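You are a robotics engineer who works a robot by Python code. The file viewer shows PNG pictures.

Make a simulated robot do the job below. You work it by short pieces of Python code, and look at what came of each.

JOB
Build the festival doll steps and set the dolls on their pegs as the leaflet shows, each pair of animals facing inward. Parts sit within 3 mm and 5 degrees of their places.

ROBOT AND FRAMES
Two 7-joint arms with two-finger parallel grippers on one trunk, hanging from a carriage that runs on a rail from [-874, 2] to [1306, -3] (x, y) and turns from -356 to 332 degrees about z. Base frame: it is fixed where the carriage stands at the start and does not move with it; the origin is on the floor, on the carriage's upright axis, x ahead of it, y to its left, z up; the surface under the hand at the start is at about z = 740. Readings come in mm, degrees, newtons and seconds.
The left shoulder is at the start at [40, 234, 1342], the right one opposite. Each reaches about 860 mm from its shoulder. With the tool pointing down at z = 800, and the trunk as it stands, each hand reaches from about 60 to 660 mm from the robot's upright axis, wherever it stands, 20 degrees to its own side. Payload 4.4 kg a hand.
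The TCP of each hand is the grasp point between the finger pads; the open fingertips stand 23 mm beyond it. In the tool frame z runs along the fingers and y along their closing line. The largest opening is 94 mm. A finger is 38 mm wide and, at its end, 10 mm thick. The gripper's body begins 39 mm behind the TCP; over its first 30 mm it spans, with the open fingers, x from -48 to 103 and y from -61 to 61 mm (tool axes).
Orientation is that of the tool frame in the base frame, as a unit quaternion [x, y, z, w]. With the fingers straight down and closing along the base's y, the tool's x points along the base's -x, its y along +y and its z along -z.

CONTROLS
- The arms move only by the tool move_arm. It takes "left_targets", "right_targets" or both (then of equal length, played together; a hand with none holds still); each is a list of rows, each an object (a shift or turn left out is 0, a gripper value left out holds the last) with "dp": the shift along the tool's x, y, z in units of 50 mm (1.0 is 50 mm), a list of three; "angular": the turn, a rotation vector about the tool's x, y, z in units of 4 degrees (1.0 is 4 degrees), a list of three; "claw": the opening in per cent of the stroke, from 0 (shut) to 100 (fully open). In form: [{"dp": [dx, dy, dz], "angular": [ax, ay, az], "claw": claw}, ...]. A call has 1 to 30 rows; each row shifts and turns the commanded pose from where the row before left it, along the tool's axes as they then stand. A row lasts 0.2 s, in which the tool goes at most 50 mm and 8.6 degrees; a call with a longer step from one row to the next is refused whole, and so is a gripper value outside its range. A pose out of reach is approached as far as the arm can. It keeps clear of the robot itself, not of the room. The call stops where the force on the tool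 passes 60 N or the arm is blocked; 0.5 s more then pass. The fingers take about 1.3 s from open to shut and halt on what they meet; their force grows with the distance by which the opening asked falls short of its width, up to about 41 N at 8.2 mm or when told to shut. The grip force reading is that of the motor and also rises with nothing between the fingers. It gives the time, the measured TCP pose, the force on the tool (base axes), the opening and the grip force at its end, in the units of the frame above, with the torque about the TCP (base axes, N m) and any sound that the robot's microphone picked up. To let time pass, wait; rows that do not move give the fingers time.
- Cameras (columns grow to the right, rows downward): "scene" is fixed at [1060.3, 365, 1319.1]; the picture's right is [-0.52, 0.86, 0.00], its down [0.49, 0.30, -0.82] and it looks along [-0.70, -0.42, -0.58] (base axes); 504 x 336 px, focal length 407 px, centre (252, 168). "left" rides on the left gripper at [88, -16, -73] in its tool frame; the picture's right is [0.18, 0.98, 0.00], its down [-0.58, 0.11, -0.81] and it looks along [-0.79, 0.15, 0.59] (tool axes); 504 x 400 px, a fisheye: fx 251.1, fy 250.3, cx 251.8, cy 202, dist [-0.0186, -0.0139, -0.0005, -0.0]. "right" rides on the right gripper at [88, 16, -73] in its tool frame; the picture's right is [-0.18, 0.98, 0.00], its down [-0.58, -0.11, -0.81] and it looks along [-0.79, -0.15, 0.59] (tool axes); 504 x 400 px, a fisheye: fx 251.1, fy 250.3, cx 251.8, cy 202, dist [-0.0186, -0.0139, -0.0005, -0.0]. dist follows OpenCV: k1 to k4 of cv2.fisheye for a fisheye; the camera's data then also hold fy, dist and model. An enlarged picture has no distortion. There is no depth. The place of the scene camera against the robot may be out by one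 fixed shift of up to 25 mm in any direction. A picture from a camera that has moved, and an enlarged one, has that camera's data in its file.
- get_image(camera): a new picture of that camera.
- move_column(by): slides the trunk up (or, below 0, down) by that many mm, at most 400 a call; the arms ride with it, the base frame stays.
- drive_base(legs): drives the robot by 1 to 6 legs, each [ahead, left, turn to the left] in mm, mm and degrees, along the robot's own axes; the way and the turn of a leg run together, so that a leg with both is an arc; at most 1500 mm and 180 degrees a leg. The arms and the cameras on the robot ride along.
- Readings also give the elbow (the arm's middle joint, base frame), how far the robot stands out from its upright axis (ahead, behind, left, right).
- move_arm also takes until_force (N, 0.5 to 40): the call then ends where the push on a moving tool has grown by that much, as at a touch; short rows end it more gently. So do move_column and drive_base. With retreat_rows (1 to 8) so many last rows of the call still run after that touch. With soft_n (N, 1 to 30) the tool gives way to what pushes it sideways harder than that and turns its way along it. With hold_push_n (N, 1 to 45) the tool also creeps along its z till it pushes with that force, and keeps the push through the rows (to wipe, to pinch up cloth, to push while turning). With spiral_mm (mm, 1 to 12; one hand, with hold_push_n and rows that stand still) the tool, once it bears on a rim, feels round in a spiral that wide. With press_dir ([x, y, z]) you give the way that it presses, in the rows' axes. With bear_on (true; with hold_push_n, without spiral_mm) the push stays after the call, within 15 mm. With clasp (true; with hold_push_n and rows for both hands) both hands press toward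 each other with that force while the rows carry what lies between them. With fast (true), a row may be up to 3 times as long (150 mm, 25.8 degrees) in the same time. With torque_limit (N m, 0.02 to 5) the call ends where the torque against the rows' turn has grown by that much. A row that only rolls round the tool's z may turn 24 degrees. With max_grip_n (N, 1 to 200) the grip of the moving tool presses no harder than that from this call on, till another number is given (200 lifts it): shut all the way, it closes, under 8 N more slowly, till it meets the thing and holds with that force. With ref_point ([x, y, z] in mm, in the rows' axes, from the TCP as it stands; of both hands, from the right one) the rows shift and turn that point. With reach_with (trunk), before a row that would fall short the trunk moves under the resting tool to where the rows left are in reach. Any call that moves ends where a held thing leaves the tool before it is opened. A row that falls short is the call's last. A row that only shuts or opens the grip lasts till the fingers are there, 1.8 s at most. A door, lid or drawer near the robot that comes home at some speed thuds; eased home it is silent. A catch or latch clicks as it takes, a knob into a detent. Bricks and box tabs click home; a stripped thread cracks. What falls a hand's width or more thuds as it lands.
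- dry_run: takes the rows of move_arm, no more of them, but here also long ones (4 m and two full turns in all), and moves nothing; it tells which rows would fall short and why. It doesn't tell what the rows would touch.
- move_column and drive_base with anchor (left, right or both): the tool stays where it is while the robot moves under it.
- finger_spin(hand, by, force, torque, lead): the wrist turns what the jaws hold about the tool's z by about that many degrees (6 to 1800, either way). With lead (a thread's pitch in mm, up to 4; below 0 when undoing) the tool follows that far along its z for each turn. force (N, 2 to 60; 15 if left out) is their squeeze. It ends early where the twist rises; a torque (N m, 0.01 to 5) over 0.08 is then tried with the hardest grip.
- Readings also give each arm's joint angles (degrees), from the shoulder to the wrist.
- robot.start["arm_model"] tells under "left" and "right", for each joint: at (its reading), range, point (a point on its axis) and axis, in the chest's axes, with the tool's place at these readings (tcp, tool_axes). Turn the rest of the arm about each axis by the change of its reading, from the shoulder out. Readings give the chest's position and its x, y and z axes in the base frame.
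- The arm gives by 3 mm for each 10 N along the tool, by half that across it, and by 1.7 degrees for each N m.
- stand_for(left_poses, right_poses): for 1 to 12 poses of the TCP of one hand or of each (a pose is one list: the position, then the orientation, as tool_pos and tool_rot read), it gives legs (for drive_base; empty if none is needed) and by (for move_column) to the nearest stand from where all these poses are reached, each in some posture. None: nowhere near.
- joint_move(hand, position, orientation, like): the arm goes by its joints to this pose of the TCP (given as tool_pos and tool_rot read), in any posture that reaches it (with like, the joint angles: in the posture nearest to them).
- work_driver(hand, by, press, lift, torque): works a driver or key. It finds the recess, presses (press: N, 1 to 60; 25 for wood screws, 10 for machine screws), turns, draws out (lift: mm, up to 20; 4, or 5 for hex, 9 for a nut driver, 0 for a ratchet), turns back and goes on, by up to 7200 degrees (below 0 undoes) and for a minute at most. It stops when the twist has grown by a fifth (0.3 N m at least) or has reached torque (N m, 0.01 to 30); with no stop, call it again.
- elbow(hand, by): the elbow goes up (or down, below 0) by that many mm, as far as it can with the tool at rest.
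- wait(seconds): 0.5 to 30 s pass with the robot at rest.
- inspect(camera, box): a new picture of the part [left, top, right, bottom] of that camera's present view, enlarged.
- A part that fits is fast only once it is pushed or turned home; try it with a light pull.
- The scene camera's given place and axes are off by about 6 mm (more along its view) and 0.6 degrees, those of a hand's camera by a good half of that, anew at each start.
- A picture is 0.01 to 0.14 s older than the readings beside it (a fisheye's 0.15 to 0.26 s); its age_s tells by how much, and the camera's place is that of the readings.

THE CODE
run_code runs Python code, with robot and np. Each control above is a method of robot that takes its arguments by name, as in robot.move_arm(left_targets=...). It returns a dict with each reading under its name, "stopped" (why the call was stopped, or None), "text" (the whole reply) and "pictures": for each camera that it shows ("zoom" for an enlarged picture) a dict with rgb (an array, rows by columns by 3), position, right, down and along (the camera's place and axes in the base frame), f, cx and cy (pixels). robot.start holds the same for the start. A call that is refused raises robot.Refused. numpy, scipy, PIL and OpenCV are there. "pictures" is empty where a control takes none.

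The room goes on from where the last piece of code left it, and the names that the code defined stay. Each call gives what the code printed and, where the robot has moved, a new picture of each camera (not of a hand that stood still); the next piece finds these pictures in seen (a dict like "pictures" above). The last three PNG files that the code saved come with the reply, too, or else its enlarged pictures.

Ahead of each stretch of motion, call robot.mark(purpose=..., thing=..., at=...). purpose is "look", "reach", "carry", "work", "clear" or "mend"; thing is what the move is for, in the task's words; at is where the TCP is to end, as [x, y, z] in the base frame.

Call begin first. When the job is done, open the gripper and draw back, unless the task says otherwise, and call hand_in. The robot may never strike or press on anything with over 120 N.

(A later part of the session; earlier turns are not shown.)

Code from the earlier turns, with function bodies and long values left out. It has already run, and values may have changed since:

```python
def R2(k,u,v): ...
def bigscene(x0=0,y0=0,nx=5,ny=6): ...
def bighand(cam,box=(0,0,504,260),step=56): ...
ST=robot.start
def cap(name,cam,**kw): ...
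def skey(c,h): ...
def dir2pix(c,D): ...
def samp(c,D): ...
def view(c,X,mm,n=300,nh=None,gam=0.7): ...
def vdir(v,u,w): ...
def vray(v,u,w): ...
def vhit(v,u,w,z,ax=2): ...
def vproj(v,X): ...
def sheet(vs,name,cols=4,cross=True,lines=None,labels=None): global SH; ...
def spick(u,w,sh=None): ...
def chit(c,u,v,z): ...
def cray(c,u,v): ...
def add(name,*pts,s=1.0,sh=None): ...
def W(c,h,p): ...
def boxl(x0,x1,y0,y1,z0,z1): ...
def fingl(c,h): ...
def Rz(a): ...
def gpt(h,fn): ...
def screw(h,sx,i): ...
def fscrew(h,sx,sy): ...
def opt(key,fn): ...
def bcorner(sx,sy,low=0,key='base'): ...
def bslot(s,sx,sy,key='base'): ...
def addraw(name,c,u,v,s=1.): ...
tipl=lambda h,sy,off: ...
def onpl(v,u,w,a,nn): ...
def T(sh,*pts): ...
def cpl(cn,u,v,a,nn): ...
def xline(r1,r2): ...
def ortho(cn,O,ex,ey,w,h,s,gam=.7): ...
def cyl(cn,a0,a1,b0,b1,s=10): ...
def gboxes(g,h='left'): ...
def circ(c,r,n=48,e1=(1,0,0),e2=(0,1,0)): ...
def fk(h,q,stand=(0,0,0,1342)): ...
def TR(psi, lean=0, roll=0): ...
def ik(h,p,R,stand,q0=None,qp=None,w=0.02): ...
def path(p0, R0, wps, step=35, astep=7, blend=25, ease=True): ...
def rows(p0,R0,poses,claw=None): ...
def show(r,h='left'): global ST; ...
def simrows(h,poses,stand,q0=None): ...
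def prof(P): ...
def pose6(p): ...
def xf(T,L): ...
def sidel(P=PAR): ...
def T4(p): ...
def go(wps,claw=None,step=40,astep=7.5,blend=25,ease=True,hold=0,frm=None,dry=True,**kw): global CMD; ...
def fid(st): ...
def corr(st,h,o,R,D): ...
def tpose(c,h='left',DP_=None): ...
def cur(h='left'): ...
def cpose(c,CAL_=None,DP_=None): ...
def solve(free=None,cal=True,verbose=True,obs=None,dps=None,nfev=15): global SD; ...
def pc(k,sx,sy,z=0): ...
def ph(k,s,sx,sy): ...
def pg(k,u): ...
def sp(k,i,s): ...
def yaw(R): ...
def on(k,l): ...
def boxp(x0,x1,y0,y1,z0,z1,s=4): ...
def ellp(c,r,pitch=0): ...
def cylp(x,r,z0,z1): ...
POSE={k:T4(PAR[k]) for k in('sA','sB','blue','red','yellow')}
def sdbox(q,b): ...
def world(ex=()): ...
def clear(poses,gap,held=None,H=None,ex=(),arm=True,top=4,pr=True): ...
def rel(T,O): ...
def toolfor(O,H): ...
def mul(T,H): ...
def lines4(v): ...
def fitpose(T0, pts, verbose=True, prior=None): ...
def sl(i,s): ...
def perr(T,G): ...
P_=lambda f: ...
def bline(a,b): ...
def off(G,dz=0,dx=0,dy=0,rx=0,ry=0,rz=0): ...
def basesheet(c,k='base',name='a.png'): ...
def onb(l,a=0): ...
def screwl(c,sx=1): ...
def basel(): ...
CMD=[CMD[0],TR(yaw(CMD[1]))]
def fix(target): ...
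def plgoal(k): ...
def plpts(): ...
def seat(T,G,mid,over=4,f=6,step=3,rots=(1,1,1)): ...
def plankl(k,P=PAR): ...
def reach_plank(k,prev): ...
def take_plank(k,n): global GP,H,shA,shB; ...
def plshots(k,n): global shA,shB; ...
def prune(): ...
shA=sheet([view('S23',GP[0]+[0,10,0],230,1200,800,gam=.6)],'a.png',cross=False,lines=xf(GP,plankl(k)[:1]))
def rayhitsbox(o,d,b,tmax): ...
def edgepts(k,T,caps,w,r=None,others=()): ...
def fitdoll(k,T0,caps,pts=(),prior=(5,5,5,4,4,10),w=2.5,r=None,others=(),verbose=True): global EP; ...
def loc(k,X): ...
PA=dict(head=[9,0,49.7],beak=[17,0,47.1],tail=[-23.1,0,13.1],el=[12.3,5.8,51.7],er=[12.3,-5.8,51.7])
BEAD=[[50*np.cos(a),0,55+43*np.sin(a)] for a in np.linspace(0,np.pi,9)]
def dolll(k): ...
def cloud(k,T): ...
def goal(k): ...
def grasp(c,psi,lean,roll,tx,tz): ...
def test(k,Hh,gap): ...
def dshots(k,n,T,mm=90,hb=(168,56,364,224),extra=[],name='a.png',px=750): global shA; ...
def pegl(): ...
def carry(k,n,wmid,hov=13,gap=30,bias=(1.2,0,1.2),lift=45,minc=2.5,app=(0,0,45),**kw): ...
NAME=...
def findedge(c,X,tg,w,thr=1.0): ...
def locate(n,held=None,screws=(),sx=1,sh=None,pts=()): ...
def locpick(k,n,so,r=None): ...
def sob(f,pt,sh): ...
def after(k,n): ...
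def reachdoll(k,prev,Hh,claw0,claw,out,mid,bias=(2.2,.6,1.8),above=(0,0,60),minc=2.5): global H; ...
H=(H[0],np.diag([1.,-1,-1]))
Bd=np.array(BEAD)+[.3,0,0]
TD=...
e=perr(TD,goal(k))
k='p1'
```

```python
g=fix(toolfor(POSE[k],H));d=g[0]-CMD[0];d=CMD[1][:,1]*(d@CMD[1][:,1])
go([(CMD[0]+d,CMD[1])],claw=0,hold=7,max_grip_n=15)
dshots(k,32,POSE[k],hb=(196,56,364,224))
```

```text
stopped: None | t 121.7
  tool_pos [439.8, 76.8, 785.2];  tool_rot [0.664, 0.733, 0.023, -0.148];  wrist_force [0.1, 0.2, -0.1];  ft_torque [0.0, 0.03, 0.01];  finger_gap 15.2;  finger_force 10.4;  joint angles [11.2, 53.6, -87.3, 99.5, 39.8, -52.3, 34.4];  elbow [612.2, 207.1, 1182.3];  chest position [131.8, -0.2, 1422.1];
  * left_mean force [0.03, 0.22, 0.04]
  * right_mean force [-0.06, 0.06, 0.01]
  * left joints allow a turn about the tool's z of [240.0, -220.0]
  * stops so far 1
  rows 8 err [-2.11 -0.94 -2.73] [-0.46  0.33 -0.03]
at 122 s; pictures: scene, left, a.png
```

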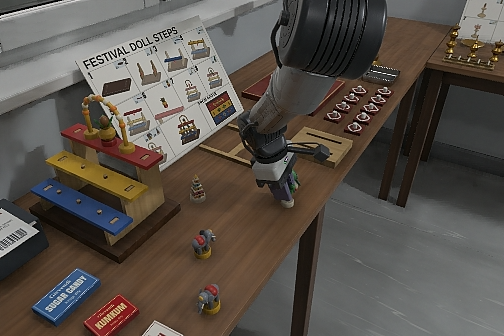

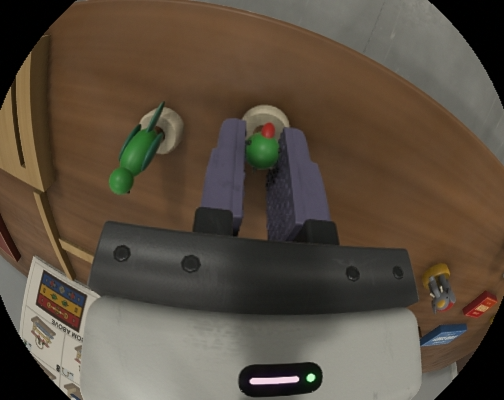

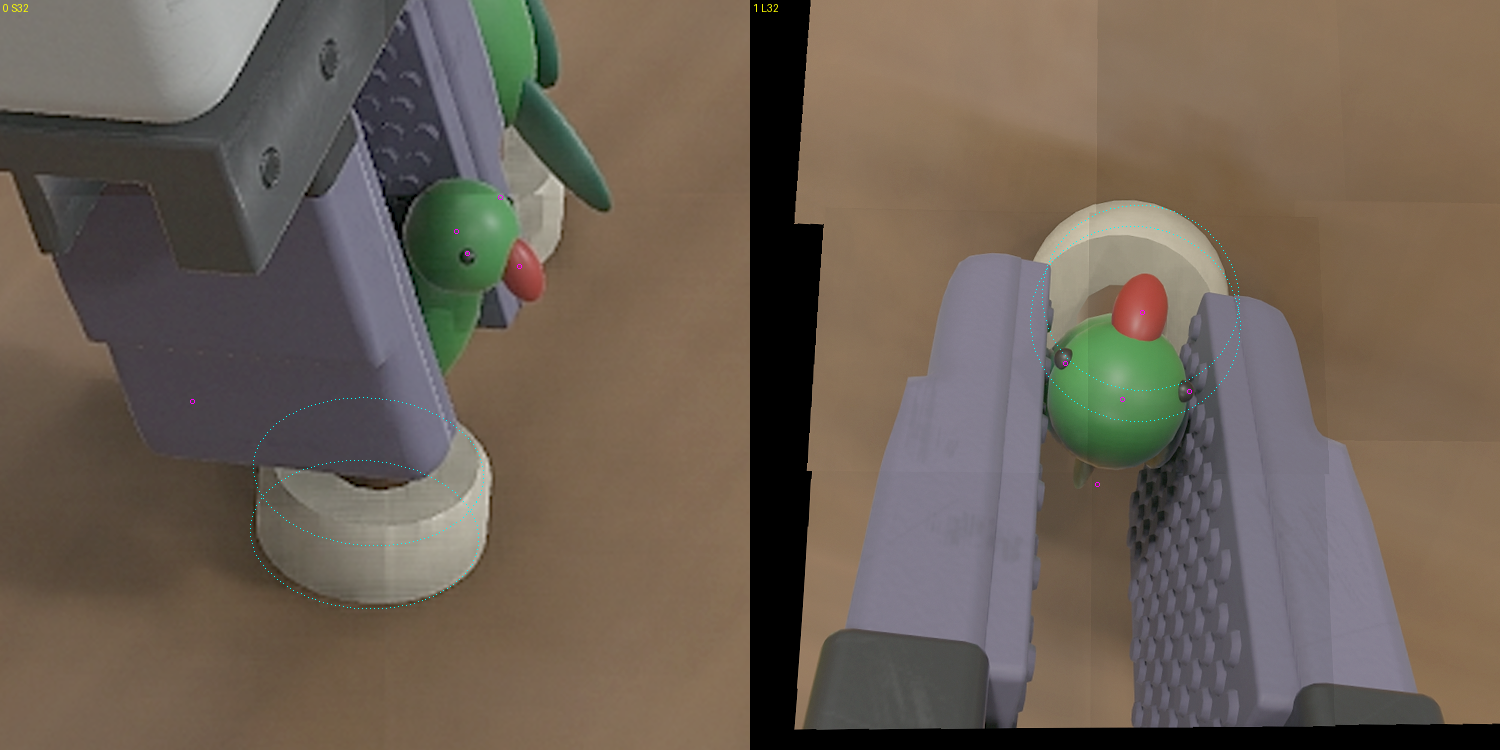

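```python
TD=fitdoll(k,POSE[k],('S32','L32'),[(PA['head'],shA,(461,236)),(PA['beak'],shA,(525,270)),(PA['er'],shA,(467,257)),(PA['head'],shA,(1117,392)),(PA['el'],shA,(1063,358)),(PA['er'],shA,(1186,391)),(PA['beak'],shA,(1140,308))],prior=(3,3,3,4,4,6),w=1.5)
print(perr(TD,POSE[k]));H=rel(cur(),TD)
def carry(k,n,wmid,hov=12,gap=30,bias=(2.4,.7,3.3),lift=45,minc=2.5,app=(0,0,45),fwd=0,**kw):
    G=goal(k);tp,tR=toolfor(G,H);tp=tp+bias
    wps=[(CMD[0]+[0,0,lift],CMD[1])]+wmid(tp,tR)+[(tp+app,tR),(tp+[fwd,0,hov],tR)]
    o=clear([(p-bias,R) for p,R in path(*CMD,wps,step=8)[6:]],gap,k,H,top=9);assert o[0][1][0]>minc
    robot.mark(purpose='carry',thing=NAME[k]+' onto its peg',at=tp.round().tolist())
    go(wps,step=32,astep=7,hold=2)
    dshots(k,n,mul(cur(),H),extra=pegl(),hb=(112,0,448,224),**kw)
carry(k,33,lambda tp,tR:[([560,10,900],tR),(tp+[50,130,45],tR),(tp+[45,10,32],tR)],gap=15.5,app=(22,0,18),fwd=2,lift=70)
```

```text
p1 fit [-1.87  0.1  -0.74  0.01  0.97 -2.46] +- [0.11 0.07 0.13 0.16 0.39 1.28] man [0.9 1.5 0.5 0.5 0.8 1.1 0.1] edges {'S32': 39, 'L32': 25} rms 0.37
[-1.87  0.1  -0.74  0.01  0.97 -2.46]
clear [(('rail', 'arch'), (9.0, 70)), (('body', 'arch'), (10.1, 70)), (('fing', 'red'), (11.0, 70)), (('p1', 'yellow'), (12.1, 70)), (('rail', 'pot'), (18.2, 70)), (('fing', 'arch'), (19.2, 70)), (('p1', 'red'), (19.4, 70)), (('cam', 'arch'), (23.8, 70)), (('fing', 'pot'), (23.8, 70))] ('q', array([ 49.,  33., -76.,  58.,  72., -80.,  -7.]))
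stopped: None | t 126.4
  tool_pos [672.5, -268.4, 906.6];  tool_rot [0.689, 0.711, 0.031, -0.139];  wrist_force [-0.4, -0.5, 0.0];  ft_torque [0.0, -0.01, 0.0];  finger_gap 14.4;  finger_force 12.4;  joint angles [49.0, 32.7, -75.5, 58.0, 72.1, -79.7, -7.0];  elbow [636.8, -20.5, 1212.2];  chest position [131.9, -1.7, 1423.4];
  * left_mean force [-0.12, 0.11, -0.33]
  * right_mean force [0.19, 0.19, 0.1]
  * left joints allow a turn about the tool's z of [160.0, -180.0]
  * stops so far 1
  rows 23 err [-2.94 -0.69 -2.15] [-0.32  0.05  0.05]
at 126 s; pictures: scene, left, a.png
```

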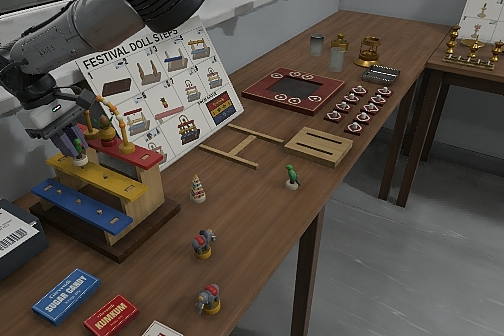

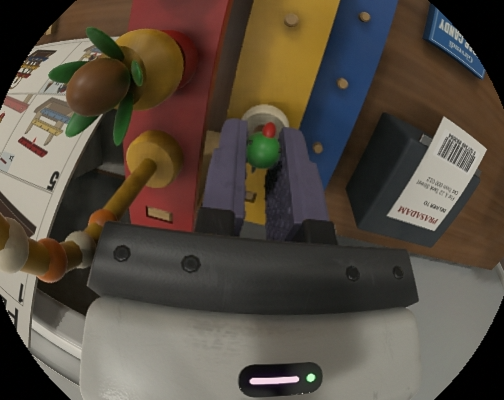

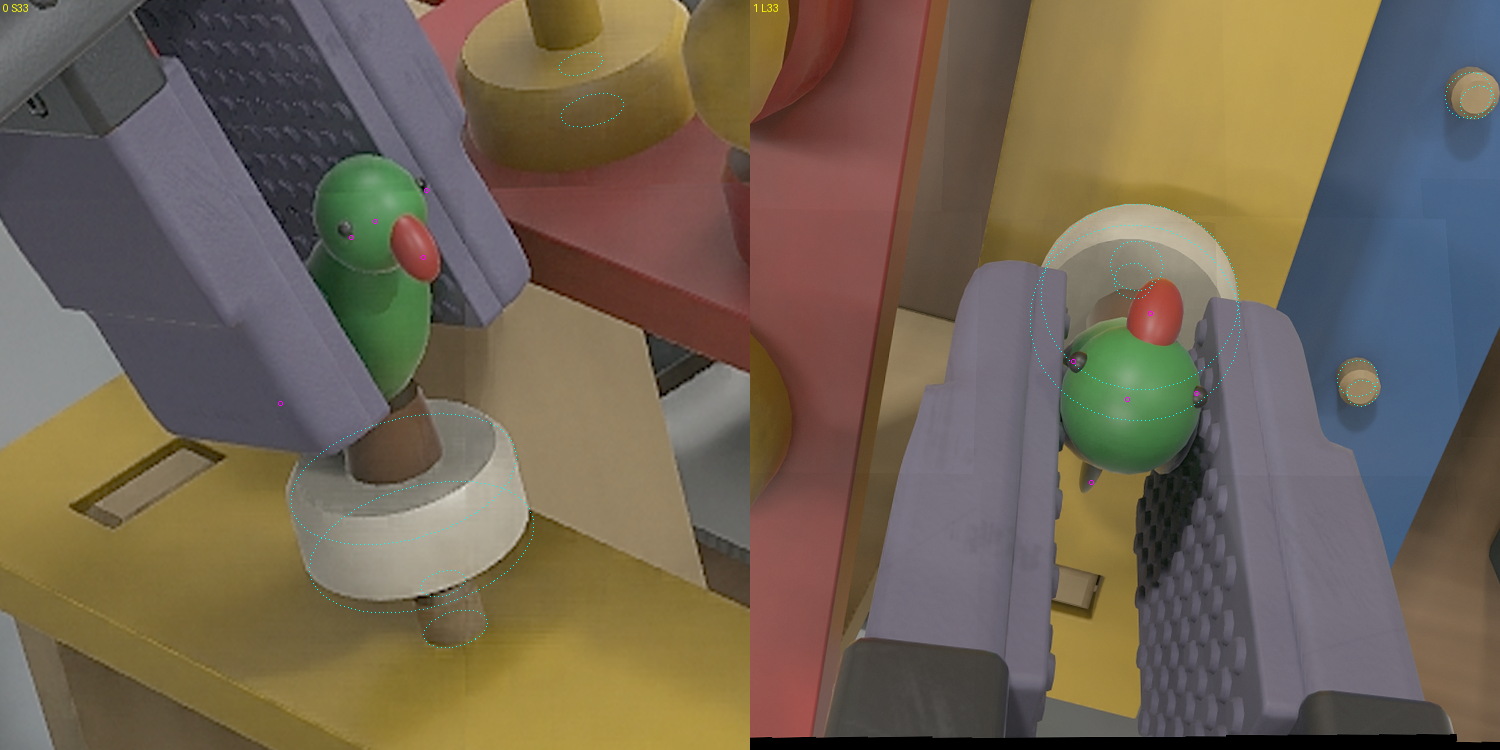

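```python
locate(33,k)
TD=fitdoll(k,mul(cur(),H),('S33','L33'),[(PA['head'],shA,(371,212)),(PA['beak'],shA,(415,248)),(PA['er'],shA,(346,229)),(PA['head'],shA,(1131,396)),(PA['el'],shA,(1077,361)),(PA['er'],shA,(1200,397)),(PA['beak'],shA,(1156,313)),(PA['tail'],shA,(1085,489))],prior=(3,3,3,4,4,6),w=1.5)
e=perr(TD,goal(k));print(e,perr(cur(),CMD))
H=rel(cur(),TD)
for gp in(15,24): clear([toolfor(off(goal(k),dz),H) for dz in(0,5,10)],gp,ex=(k,),arm=False)
```

```text
locate [ 0.11 -0.67 -0.31 -0.06 -0.13  0.  ] +- [0.1  0.32 0.2  0.11 0.07 0.05] n 109 med 0.13 scr []
p1 fit [-0.09  0.58  1.93 -0.27  0.03 -1.58] +- [0.09 0.09 0.11 0.18 0.23 0.51] man [0.5 1.8 0.5 2.1 0.4 0.6 0.7 2.1] edges {'S33': 39, 'L33': 25} rms 0.56
[ 1.53 -0.39 14.7  -0.66 -0.04 -1.53] [-2.83 -1.35 -2.46 -0.38 -0.07  0.05]
clear [(('rail', 'arch'), (6.6, 1)), (('body', 'arch'), (8.2, 2)), (('fing', 'red'), (9.1, 2)), (('rail', 'pot'), (14.2, 0))] 
clear [(('fing', 'red'), (4.7, 2)), (('rail', 'arch'), (6.6, 1)), (('body', 'arch'), (8.2, 2)), (('fing', 'arch'), (13.1, 0))]
at 126 s; pictures: none, as the robot has not moved
```

```python
seat(TD,off(goal(k),rz=.6),10,over=3,f=3.5,step=2.5,rots=(1,0,1))
after(k,34)
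```

```text
stopped: stopped in row 8 (left hand): the force on the tool changed by as much as was asked; the commanded pose now lies on the row's line, as far along as the tool got | t 128.6
  tool_pos [673.7, -267.9, 891.3];  tool_rot [0.677, 0.721, 0.029, -0.144];  wrist_force [0.4, 0.6, 0.4];  ft_torque [0.0, 0.01, -0.01];  finger_gap 14.4;  finger_force 12.4;  joint angles [48.2, 30.7, -75.1, 53.8, 72.3, -78.7, -7.6];  elbow [625.8, -30.2, 1205.7];  chest position [131.8, -1.7, 1423.3];
  * left joints allow a turn about the tool's z of [160.0, -180.0]
  * stops so far 1
  * stopped in row 8 (left hand) the force on the tool changed by as much as was asked; the commanded pose now lies on the row's line, as far along as the tool got
  rows 10 err [-0.56 -0.21  0.36] [-0.59  0.4  -0.26]
height over seat by readings -0.3
at 129 s; pictures: scene, left, a.png
```

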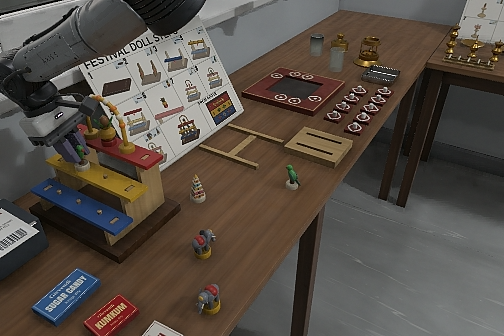

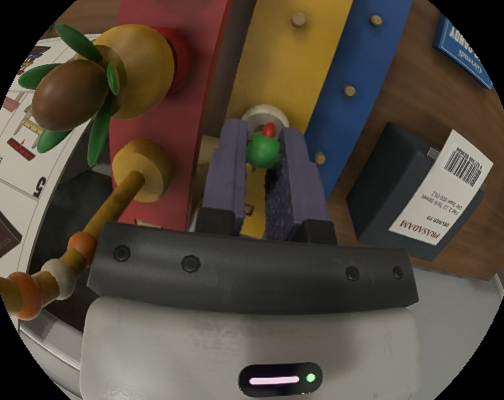

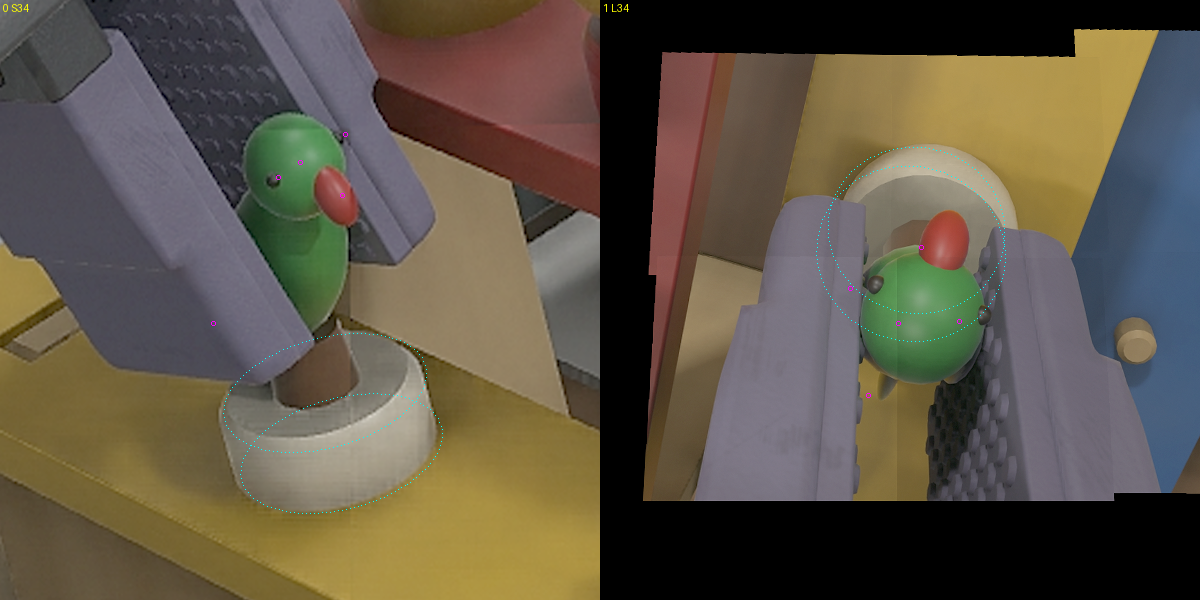

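```python
sh34=shA;cap('L34','left',box=(112,0,448,224));locate(34,k)
TD=fitdoll(k,goal(k),('S34','L34'),[(PA['head'],shA,(295,164)),(PA['beak'],shA,(336,196)),(PA['er'],shA,(274,181)),(PA['head'],shA,(923,316)),(PA['el'],shA,(875,285)),(PA['er'],shA,(985,315)),(PA['beak'],shA,(945,241)),(PA['tail'],shA,(883,397))],prior=(3,3,3,4,4,6),w=1.5)
e=perr(TD,goal(k));print(e,perr(cur(),CMD));assert abs(e[5])<2.5 and abs(e[2])<1.5
POSE[k]=TD;HP=rel(cur(),TD);k='p2'
reachdoll(k,'p1',grasp([0,0,32],180,15,8,-6,15.5),28,42,[np.array([6,-10,40]),np.array([28,-5,62])],[([705,-120,965],TR(90,0,8)),([540,30,920],TR(85,12,8))],bias=(1.6,.8,2.8),above=(0,0,70))
dshots(k,35,POSE[k],hb=(196,56,364,224))
cap('S35b','scene',x0=45,y0=130,nx=1,ny=1);shB=sheet([view('S35b',POSE['p1'][0]+[0,0,28],80,600)],'b.png',cross=False,lines=xf(goal('p1'),dolll('p1')));
```

```text
locate [-1.91 -1.23 -0.21 -0.06 -0.27 -0.09] +- [0.12 0.37 0.36 0.11 0.13 0.06] n 106 med 0.12 scr []
p1 fit [ 0.61 -0.29  0.2  -0.48 -0.25 -0.32] +- [0.1  0.11 0.13 0.22 0.26 0.55] man [1.7 2.7 1.9 2.4 0.6 1.6 1.6 0.5] edges {'S34': 39, 'L34': 20} rms 0.77
[ 0.61 -0.29  0.2  -0.48 -0.25 -0.32] [-2.47 -1.44 -2.57 -0.65  0.13 -0.35]
clear [(('fing', 'p1'), (3.3, 0)), (('fing', 'red'), (4.1, 0)), (('rail', 'arch'), (7.7, 0)), (('body', 'arch'), (9.5, 0))] 
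clear [(('fing', 'p2'), (9.0, 77)), (('grip', 'table'), (13.7, 79)), (('fing', 'p1'), (29.4, 0)), (('fing', 'pot'), (32.1, 4)), (('rail', 'p2'), (33.4, 79)), (('rail', 'arch'), (34.7, 0))] ('q', array([ -9.,  53., -75., 103.,  -3., -33.,  45.]))
stopped: None | t 134.1
  tool_pos [380.3, 76.7, 786.9];  tool_rot [0.731, 0.666, -0.147, 0.035];  wrist_force [-0.2, -0.3, 0.3];  ft_torque [-0.02, 0.04, -0.02];  finger_gap 39.6;  finger_force 0.0;  joint angles [-10.0, 53.1, -74.2, 102.9, -2.5, -32.2, 44.4];  elbow [562.0, 275.6, 1178.7];  chest position [131.9, -1.7, 1423.4];
  * left_mean force [-0.07, 0.12, 0.28]
  * right_mean force [-0.08, 0.0, -0.22]
  * left joints allow a turn about the tool's z of [280.0, -240.0]
  * stops so far 1
to grasp [ 0.24 -0.39  2.39 -0.22  0.37  0.24]
at 134 s; pictures: scene, left, a.png, b.png
```

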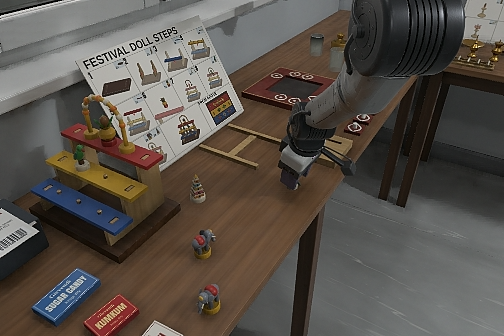

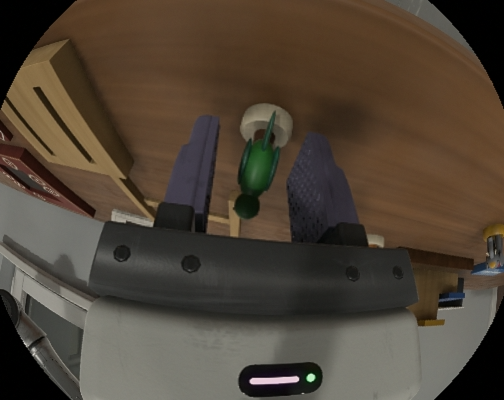

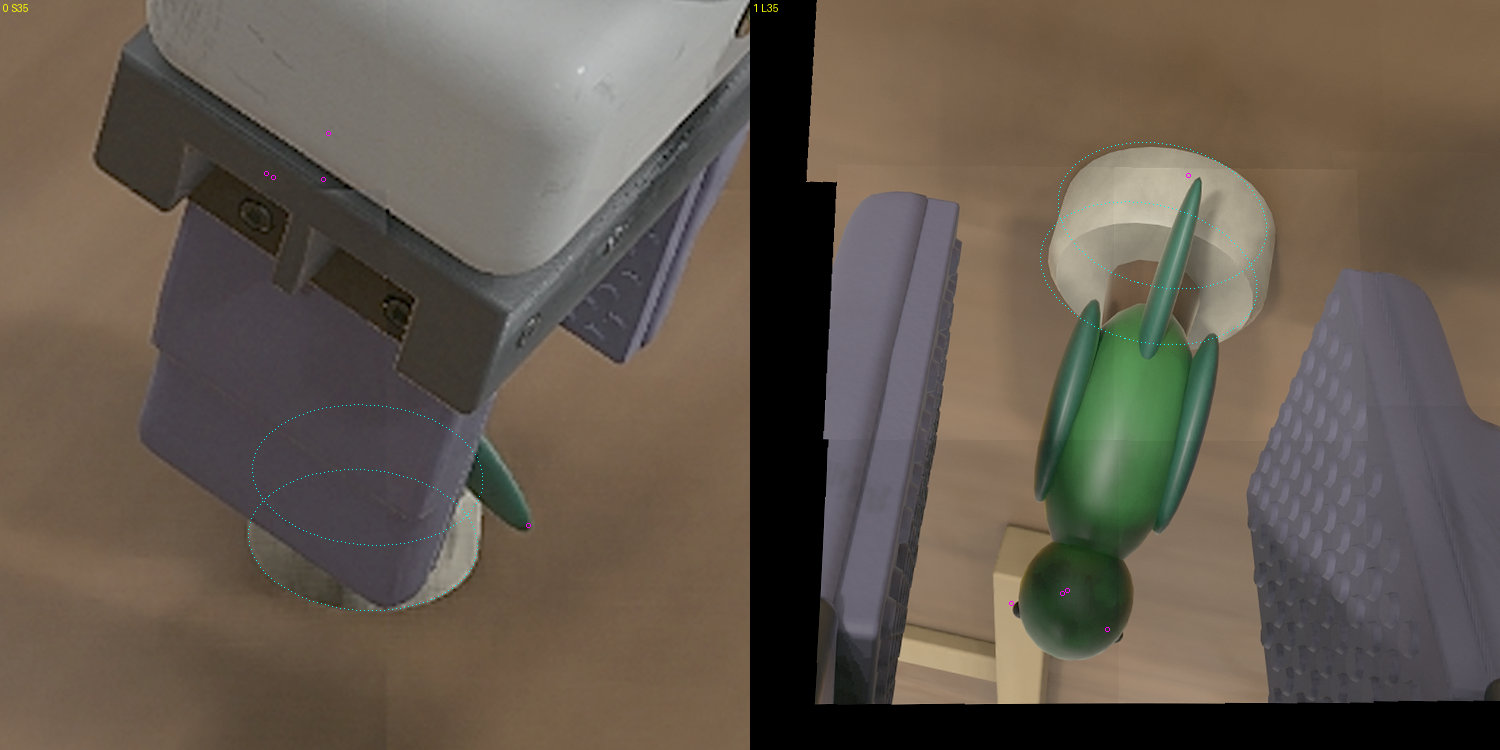

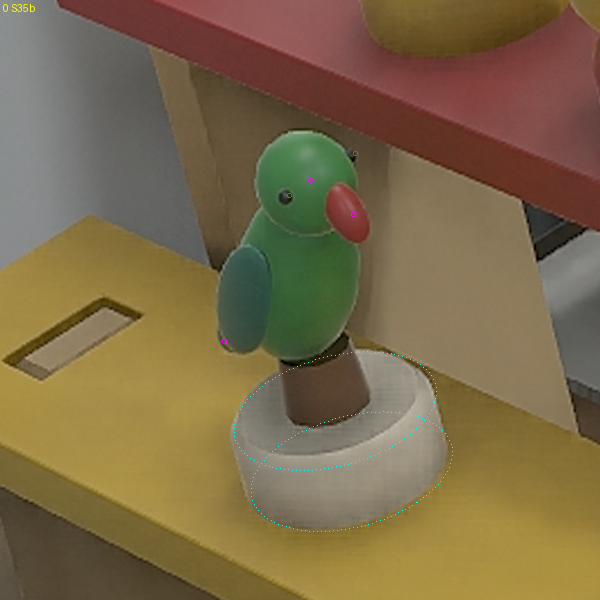

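```python
Hp=locpick(k,35,[sob(fscrew('left',-1,1),(256,214),shA)])
g=fix(toolfor(POSE[k],H));print(g[0]-CMD[0])
go([(g[0],CMD[1])],claw=0,hold=7,max_grip_n=15);assert 12<ST['left_finger_gap']<18
carry(k,36,lambda tp,tR:[([540,30,900],tR),(tp+[50,120,45],tR),(tp+[45,10,32],tR)],gap=15.5,app=(22,0,18),fwd=2,lift=70,bias=(2.6,1.2,2.5))
```

```text
p2 fit [ 0.11  0.69  0.52  0.   -0.    0.  ] +- [0.07 0.54 0.57 0.01 0.01 1.  ] man [] edges {'L35': 39} rms 0.12
[-0.98 -0.7  -0.97 -0.02  0.07  0.01] [ 0.5 -0.4  0.4  0.6 -1.2 -0. ] range by size 142.9110425946 by position 143.765040730925
[ 0.74  1.08 -1.42]
stopped: None | t 136.1
  tool_pos [379.5, 77.9, 784.5];  tool_rot [0.733, 0.663, -0.149, 0.035];  wrist_force [0.4, 1.2, -0.4];  ft_torque [-0.01, -0.04, -0.04];  finger_gap 15.8;  finger_force 0.3;  joint angles [-9.8, 52.9, -74.4, 102.3, -2.4, -31.7, 44.1];  elbow [568.0, 276.8, 1173.7];  chest position [131.8, -1.7, 1423.4];
  * left_mean force [0.1, -0.01, -0.13]
  * right_mean force [0.06, 0.17, -0.08]
  * left joints allow a turn about the tool's z of [280.0, -240.0]
  * stops so far 1
  rows 8 err [-2.9  -1.07 -1.4 ] [-0.41  0.49 -0.17]
clear [(('rail', 'arch'), (7.3, 70)), (('body', 'arch'), (9.2, 70)), (('fing', 'red'), (10.6, 70)), (('p2', 'yellow'), (12.1, 70)), (('fing', 'arch'), (18.0, 70)), (('rail', 'pot'), (18.8, 70)), (('p2', 'red'), (19.4, 70)), (('fing', 'pot'), (23.8, 70)), (('p2', 'p1'), (26.2, 70))] ('q', array([ 36.,  56., -74.,  86.,  71., -45.,  -4.]))
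stopped: None | t 140.8
  tool_pos [672.4, -184.7, 903.8];  tool_rot [0.69, 0.708, -0.144, 0.045];  wrist_force [0.0, 0.4, -0.6];  ft_torque [0.02, 0.0, 0.0];  finger_gap 14.9;  finger_force 12.1;  joint angles [37.6, 55.7, -76.3, 86.2, 71.7, -43.3, -3.2];  elbow [675.5, 128.1, 1240.2];  chest position [131.8, -1.8, 1423.0];
  * left_mean force [0.08, 0.02, -0.44]
  * right_mean force [-0.17, -0.21, 0.05]
  * left joints allow a turn about the tool's z of [170.0, -180.0]
  * stops so far 1
  rows 23 err [-2.17 -1.56 -2.29] [-0.31  0.18 -0.09]
at 141 s; pictures: scene, left, a.png
```

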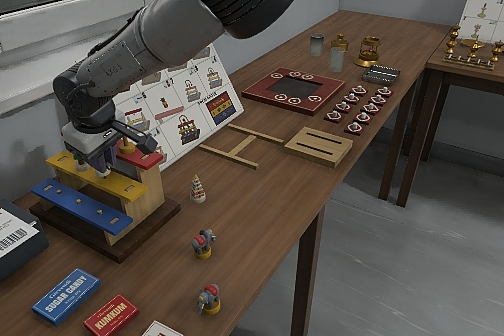

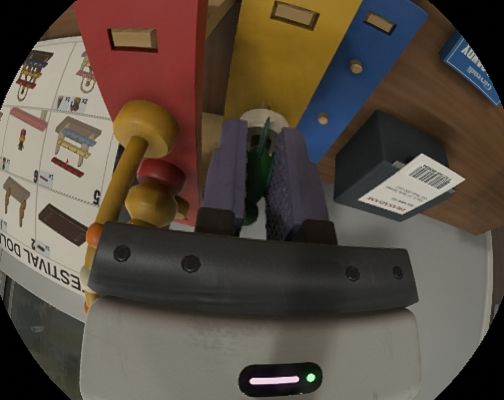

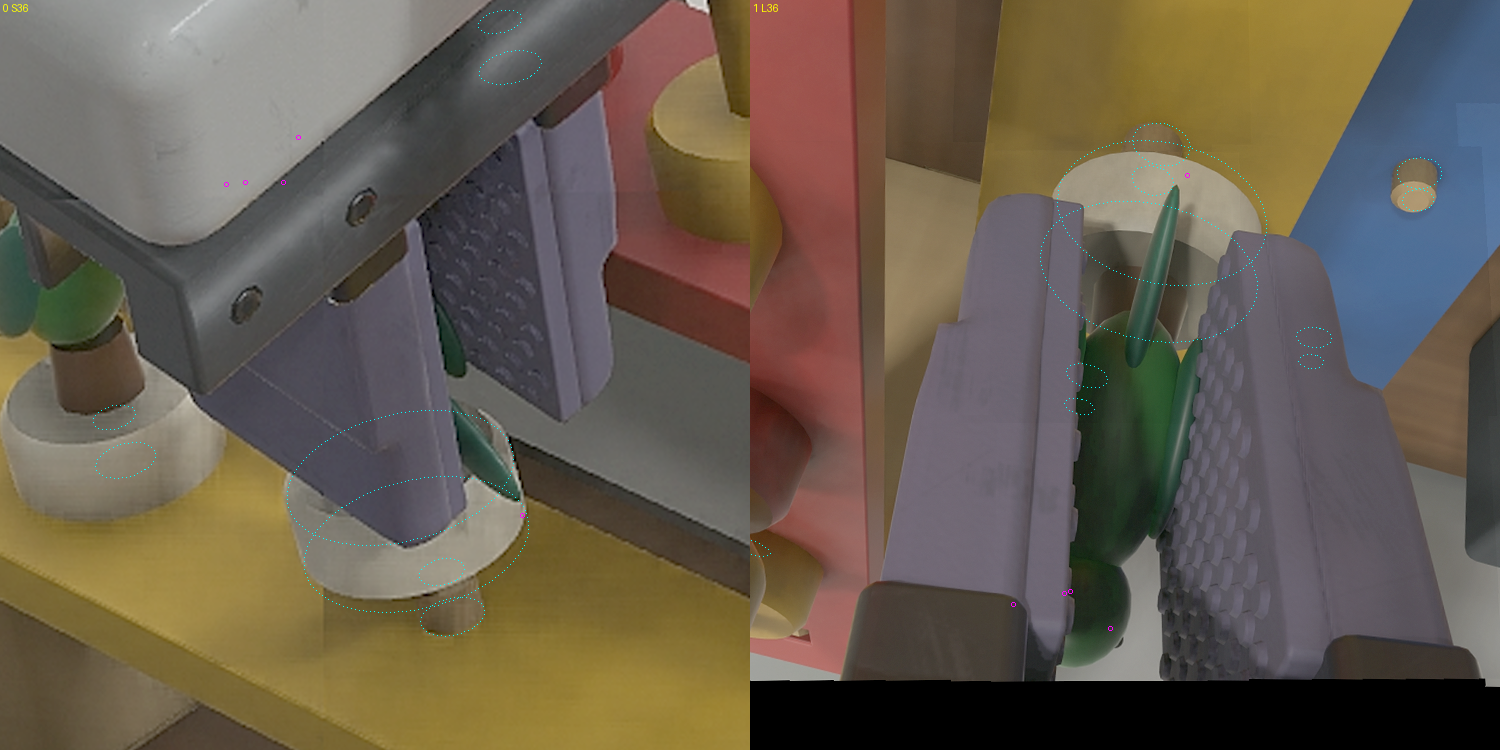

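```python
locate(36,k,[(2,(246,304)),(1,(361,206))])
TD=fitdoll(k,mul(cur(),H),('S36','L36'),[(PA['tail'],shA,(520,498)),(PA['tail'],shA,(1176,186)),(PA['head'],shA,(1076,608)),(PA['el'],shA,(1116,641))],prior=(2,2,2,3,3,6),w=1.5)
e=perr(TD,goal(k));print(e,perr(cur(),CMD))
H=rel(cur(),TD)
for gp in(15,26): clear([toolfor(off(goal(k),dz),H) for dz in(0,5,10)],gp,ex=(k,),arm=False)
```

```text
locate [ 0.4  -1.29 -0.64 -0.09 -0.22 -0.04] +- [0.11 0.16 0.17 0.08 0.09 0.05] n 125 med 0.34 scr [ 0.   1.8 -2.4 -0.4  2.  -2.3]
p2 fit [-0.73  0.95  2.11  1.12  1.48  1.82] +- [0.14 0.2  0.17 0.54 0.34 0.48] man [0.3 0.3 0.9 1.8] edges {'S36': 31, 'L36': 22} rms 0.29
[ 2.11 -1.01 13.74  0.71  1.43  1.69] [-1.77 -2.84 -2.94 -0.41 -0.05 -0.13]
clear [(('rail', 'arch'), (3.6, 2)), (('body', 'arch'), (5.2, 1)), (('fing', 'red'), (9.2, 0)), (('rail', 'pot'), (13.5, 1))] 
clear [(('rail', 'arch'), (3.6, 2)), (('fing', 'red'), (3.8, 0)), (('body', 'arch'), (5.2, 1)), (('fing', 'arch'), (10.6, 0))]
at 141 s; pictures: none, as the robot has not moved
```

```python
G2=off(goal(k),0,0,0,.35,1.43,0)
o=clear([toolfor(off(G2,dz),H) for dz in(0,5,10)],15,ex=(k,),arm=False);assert o[0][1][0]>4
seat(TD,goal(k),10,over=3,f=3.5,step=2.5,rots=(.5,0,1))
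dshots(k,37,goal(k),mm=90,hb=(112,0,448,224))
```

```text
clear [(('rail', 'arch'), (5.9, 2)), (('body', 'arch'), (8.0, 1)), (('fing', 'red'), (10.3, 2)), (('fing', 'yellow'), (13.7, 0))] 
stopped: stopped in row 7 (left hand): the force on the tool changed by as much as was asked; the commanded pose now lies on the row's line, as far along as the tool got | t 142.7
  tool_pos [671.3, -183.6, 890.9];  tool_rot [0.7, 0.698, -0.145, 0.044];  wrist_force [-0.8, 0.4, 0.3];  ft_torque [-0.02, 0.03, -0.03];  finger_gap 14.9;  finger_force 12.0;  joint angles [36.9, 54.5, -76.5, 84.0, 72.6, -42.4, -6.7];  elbow [673.8, 122.2, 1233.5];  chest position [131.8, -1.7, 1422.9];
  * left joints allow a turn about the tool's z of [170.0, -250.0]
  * stops so far 1
  * stopped in row 7 (left hand) the force on the tool changed by as much as was asked; the commanded pose now lies on the row's line, as far along as the tool got
  rows 9 err [-1.53 -1.63  1.63] [-0.05  0.12 -0.03]
height over seat by readings 1.5
at 143 s; pictures: scene, left, a.png
```

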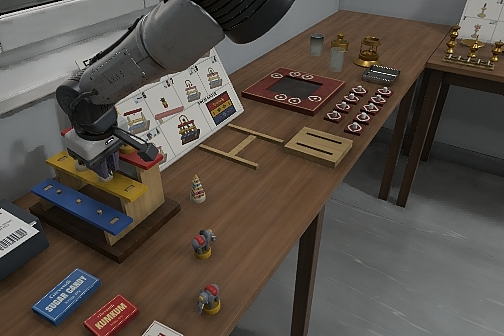

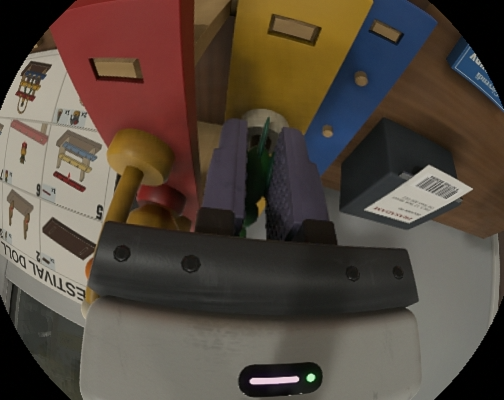

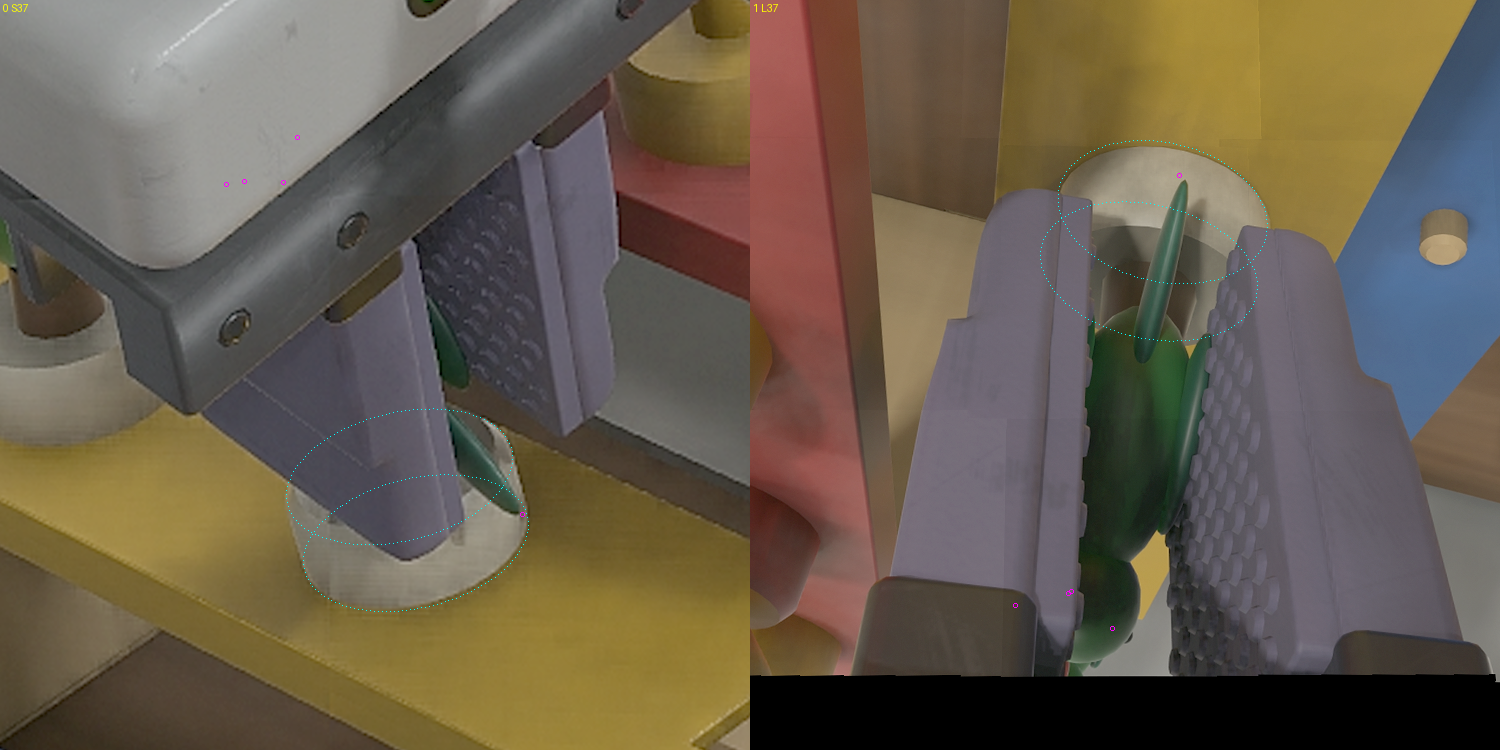

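```python
locate(37,k,[(2,(234,327)),(1,(353,230))])
TD=fitdoll(k,goal(k),('S37','L37'),[(PA['tail'],shA,(517,513)),(PA['tail'],shA,(1185,181)),(PA['head'],shA,(1085,603)),(PA['el'],shA,(1125,636))],prior=(2,2,2,3,3,6),w=1.5)
e=perr(TD,goal(k));print(e,perr(cur(),CMD));assert abs(e[5])<2.5 and abs(e[2])<1.8
POSE[k]=TD;HP=rel(cur(),TD);k='tower';POSE[k]=(POSE[k][0],Rz(64.3))
reachdoll(k,'p2',grasp([0,0,6],0,0,0,-11.5,19.3),28,55,[np.array([5,10,40]),np.array([22,35,62])],[([640,-40,945],TR(78,5,3))],bias=(2.2,1,4.2),above=(-3,15,90))
dshots(k,38,POSE[k],hb=(168,56,364,224))
cap('S38b','scene',x0=50,y0=130,nx=1,ny=1);shB=sheet([view('S38b',POSE['yellow'][0]+[0,0,28],120,900,600)],'b.png',cross=False,lines=xf(goal('p1'),dolll('p1'))+xf(goal('p2'),dolll('p2')));
```

```text
locate [-1.   -1.39 -0.66 -0.25 -0.04 -0.32] +- [0.09 0.15 0.17 0.09 0.08 0.06] n 117 med 0.18 scr [ 0.6 -0.7  0.4  0.6 -0.5  0.1]
p2 fit [-0.71 -1.29 -0.37  0.36  1.6  -0.48] +- [0.14 0.23 0.19 0.6  0.33 0.47] man [0.3 0.6 2.4 1.6] edges {'S37': 30, 'L37': 22} rms 0.68
[-0.71 -1.29 -0.37  0.36  1.6  -0.48] [-2.53 -3.02 -3.52 -0.29  0.09 -0.35]
clear [(('fing', 'p2'), (3.4, 0)), (('fing', 'red'), (4.5, 0)), (('rail', 'arch'), (6.1, 0)), (('body', 'arch'), (7.6, 0))] 
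clear [(('rail', 'tower'), (-1.7, 45)), (('grip', 'table'), (1.6, 45)), (('fing', 'tower'), (8.0, 43)), (('fing', 'base'), (10.5, 45)), (('bbox', 'tower'), (12.8, 45)), (('fing', 'red'), (17.9, 28))] ('q', array([ 25.,  46., -88.,  86.,  37., -48.,   2.]))
Traceback (most recent call last):
  File "code89", line 5, in <module>
    reachdoll(k,'p2',grasp([0,0,6],0,0,0,-11.5,19.3),28,55,[np.array([5,10,40]),np.array([22,35,62])],[([640,-40,945],TR(78,5,3))],bias=(2.2,1,4.2),above=(-3,15,90))
    ~~~~~~~~~^^^^^^^^^^^^^^^^^^^^^^^^^^^^^^^^^^^^^^^^^^^^^^^^^^^^^^^^^^^^^^^^^^^^^^^^^^^^^^^^^^^^^^^^^^^^^^^^^^^^^^^^^^^^^^^^^^^^^^^^^^^^^^^^^^^^^^^^^^^^^^^^^^^^^^^^
  File "code76", line 9, in reachdoll
    assert min(a[1][0] for a in o)>minc
           ^^^^^^^^^^^^^^^^^^^^^^^^^^^^
AssertionError
at 143 s; pictures: none, as the robot has not moved
```

```python
reachdoll(k,'p2',grasp([0,0,13],0,0,0,-11,23),28,50,[np.array([5,10,40]),np.array([22,35,62])],[([640,-40,945],TR(78,5,3))],bias=(2.2,1.8,3.5),above=(-3,15,90))
dshots(k,38,POSE[k],hb=(168,56,364,224))
cap('S38b','scene',x0=50,y0=130,nx=1,ny=1);shB=sheet([view('S38b',POSE['yellow'][0]+[0,0,28],120,900,600)],'b.png',cross=False,lines=xf(goal('p1'),dolll('p1'))+xf(goal('p2'),dolll('p2')));
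```

```text
clear [(('fing', 'p2'), (3.4, 0)), (('fing', 'red'), (4.5, 0)), (('rail', 'arch'), (6.1, 0)), (('body', 'arch'), (7.6, 0))] 
clear [(('fing', 'tower'), (6.6, 45)), (('rail', 'tower'), (9.0, 45)), (('grip', 'table'), (12.3, 45)), (('fing', 'base'), (15.5, 45)), (('fing', 'red'), (19.0, 28)), (('bbox', 'tower'), (19.8, 45))] ('q', array([ 25.,  47., -87.,  88.,  37., -49.,   3.]))
stopped: None | t 146.8
  tool_pos [530.5, -78.9, 777.2];  tool_rot [0.847, 0.532, -0.005, 0.001];  wrist_force [1.1, 0.2, 0.5];  ft_torque [0.01, -0.01, 0.01];  finger_gap 46.6;  finger_force 0.1;  joint angles [24.5, 46.9, -86.5, 88.8, 37.1, -49.0, 2.2];  elbow [624.4, 133.1, 1172.5];  chest position [131.8, -1.7, 1422.9];
  * left_mean force [0.2, -0.22, -0.26]
  * right_mean force [-0.03, -0.14, 0.07]
  * left joints allow a turn about the tool's z of [220.0, -250.0]
  * stops so far 1
to grasp [-0.38  1.03  1.87 -0.35  0.45  0.01]
at 147 s; pictures: scene, left, a.png, b.png
```

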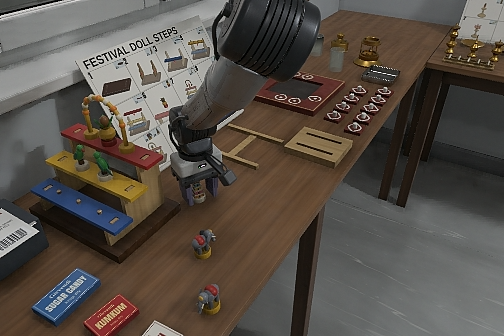

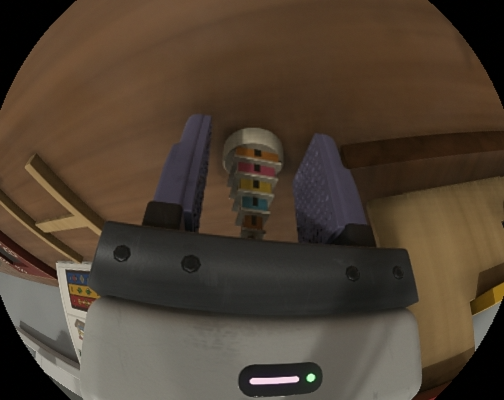

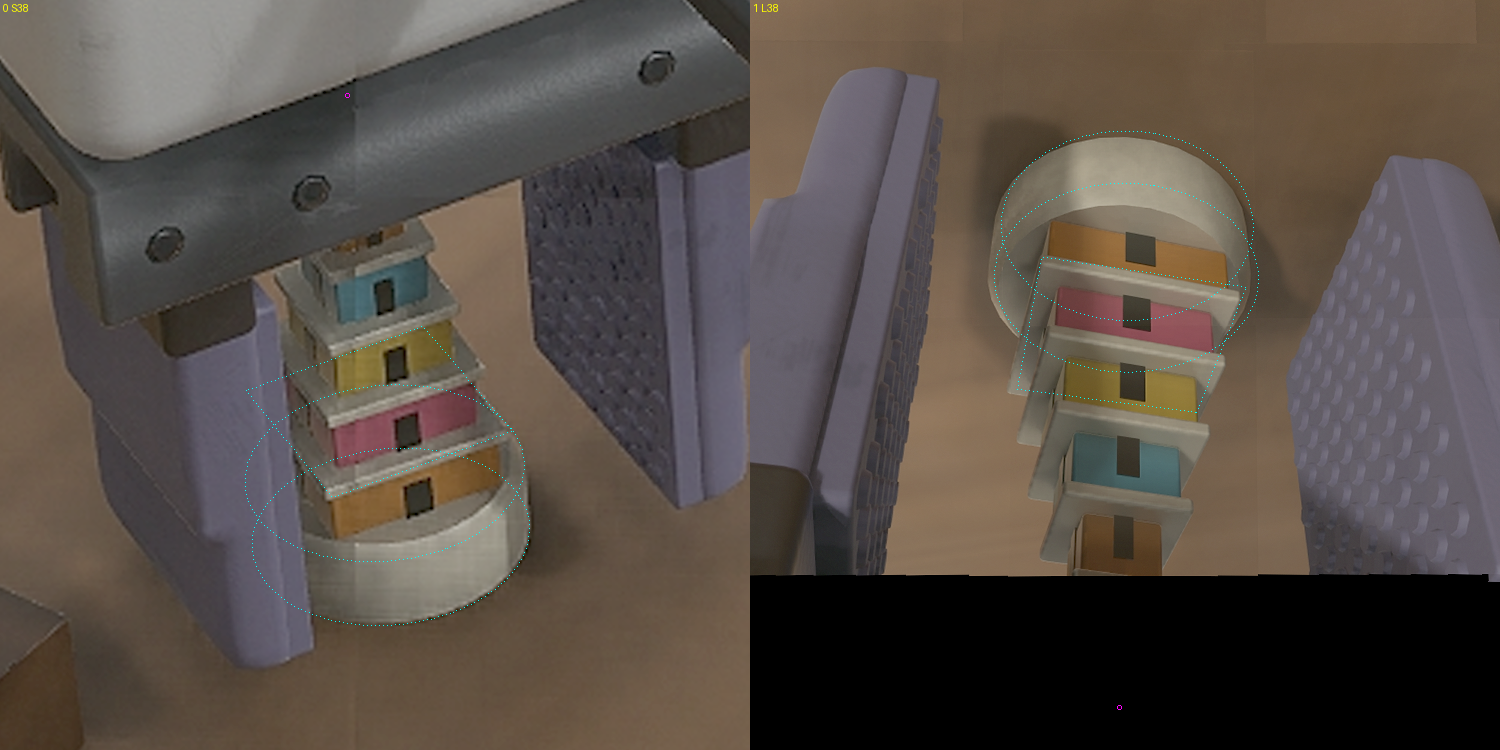

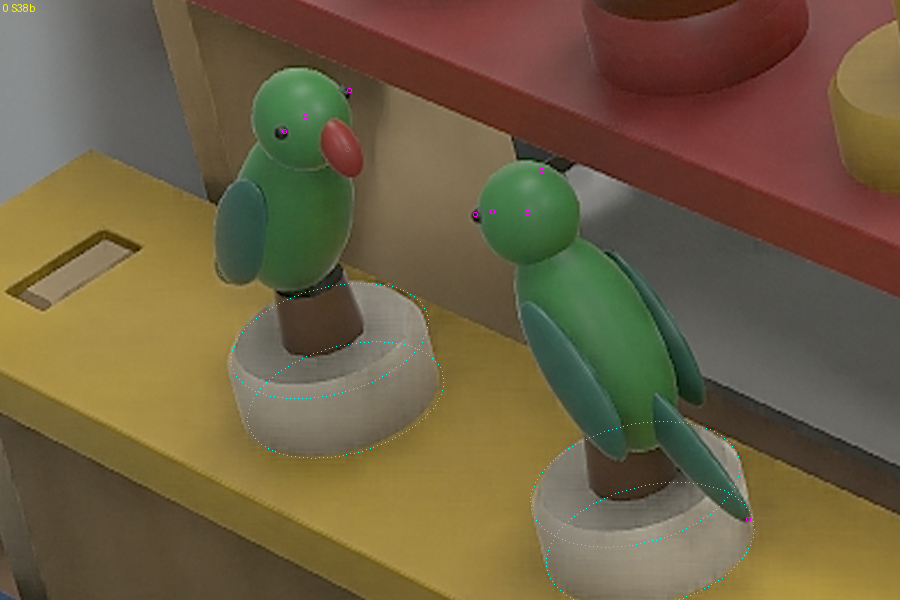

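```python
POSE['p2']=goal('p2')
Hp=locpick(k,38,[sob(screw('left',1,i),pt,shA) for i,pt in((2,(165,244)),(1,(312,192)),(-1,(657,67)))]);print(Hp[0])
H=grasp([0,0,13.7],0,0,0,-11,23);g=fix(toolfor(POSE[k],H));print(g[0]-CMD[0])
rw=rows(*CMD,[(g[0],CMD[1])],claw=38)+[dict(claw=0),{},{}]
r=show(robot.move_arm(left_targets=rw,max_grip_n=20));CMD[0]=g[0]
dshots(k,39,POSE[k],hb=(168,56,364,224))
```

```text
tower fit [-0.01  0.08  0.25  0.   -0.   -0.  ] +- [0.16 0.45 0.67 0.01 0.01 1.  ] man [] edges {'L38': 35} rms 0.08
[ 0.99  0.2  -0.05  0.06 -0.03 -0.01] [-0.7  0.3 -0.1 -0.5  0.3  0.2 -0.2  0.2 -0.1 -0.4  0.2  0.3] range by size 145.30046631370692 by position 145.5502095999874
[-12.09   0.15  37.91]
[-0.62 -1.23 -1.11]
stopped: None | t 148.9
  tool_pos [531.5, -80.5, 775.3];  tool_rot [0.847, 0.532, -0.005, 0.001];  wrist_force [-0.9, 0.4, 1.5];  ft_torque [-0.01, 0.01, 0.01];  finger_gap 23.3;  finger_force 18.6;  joint angles [24.5, 46.5, -86.4, 88.2, 37.2, -48.9, 2.1];  elbow [622.7, 132.4, 1168.1];  chest position [131.8, -1.7, 1422.9];
  * left_mean force [-0.17, -0.17, 0.26]
  * right_mean force [-0.17, 0.14, 0.02]
  * left joints allow a turn about the tool's z of [220.0, -250.0]
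  * stops so far 1
at 149 s; pictures: scene, left, a.png
```

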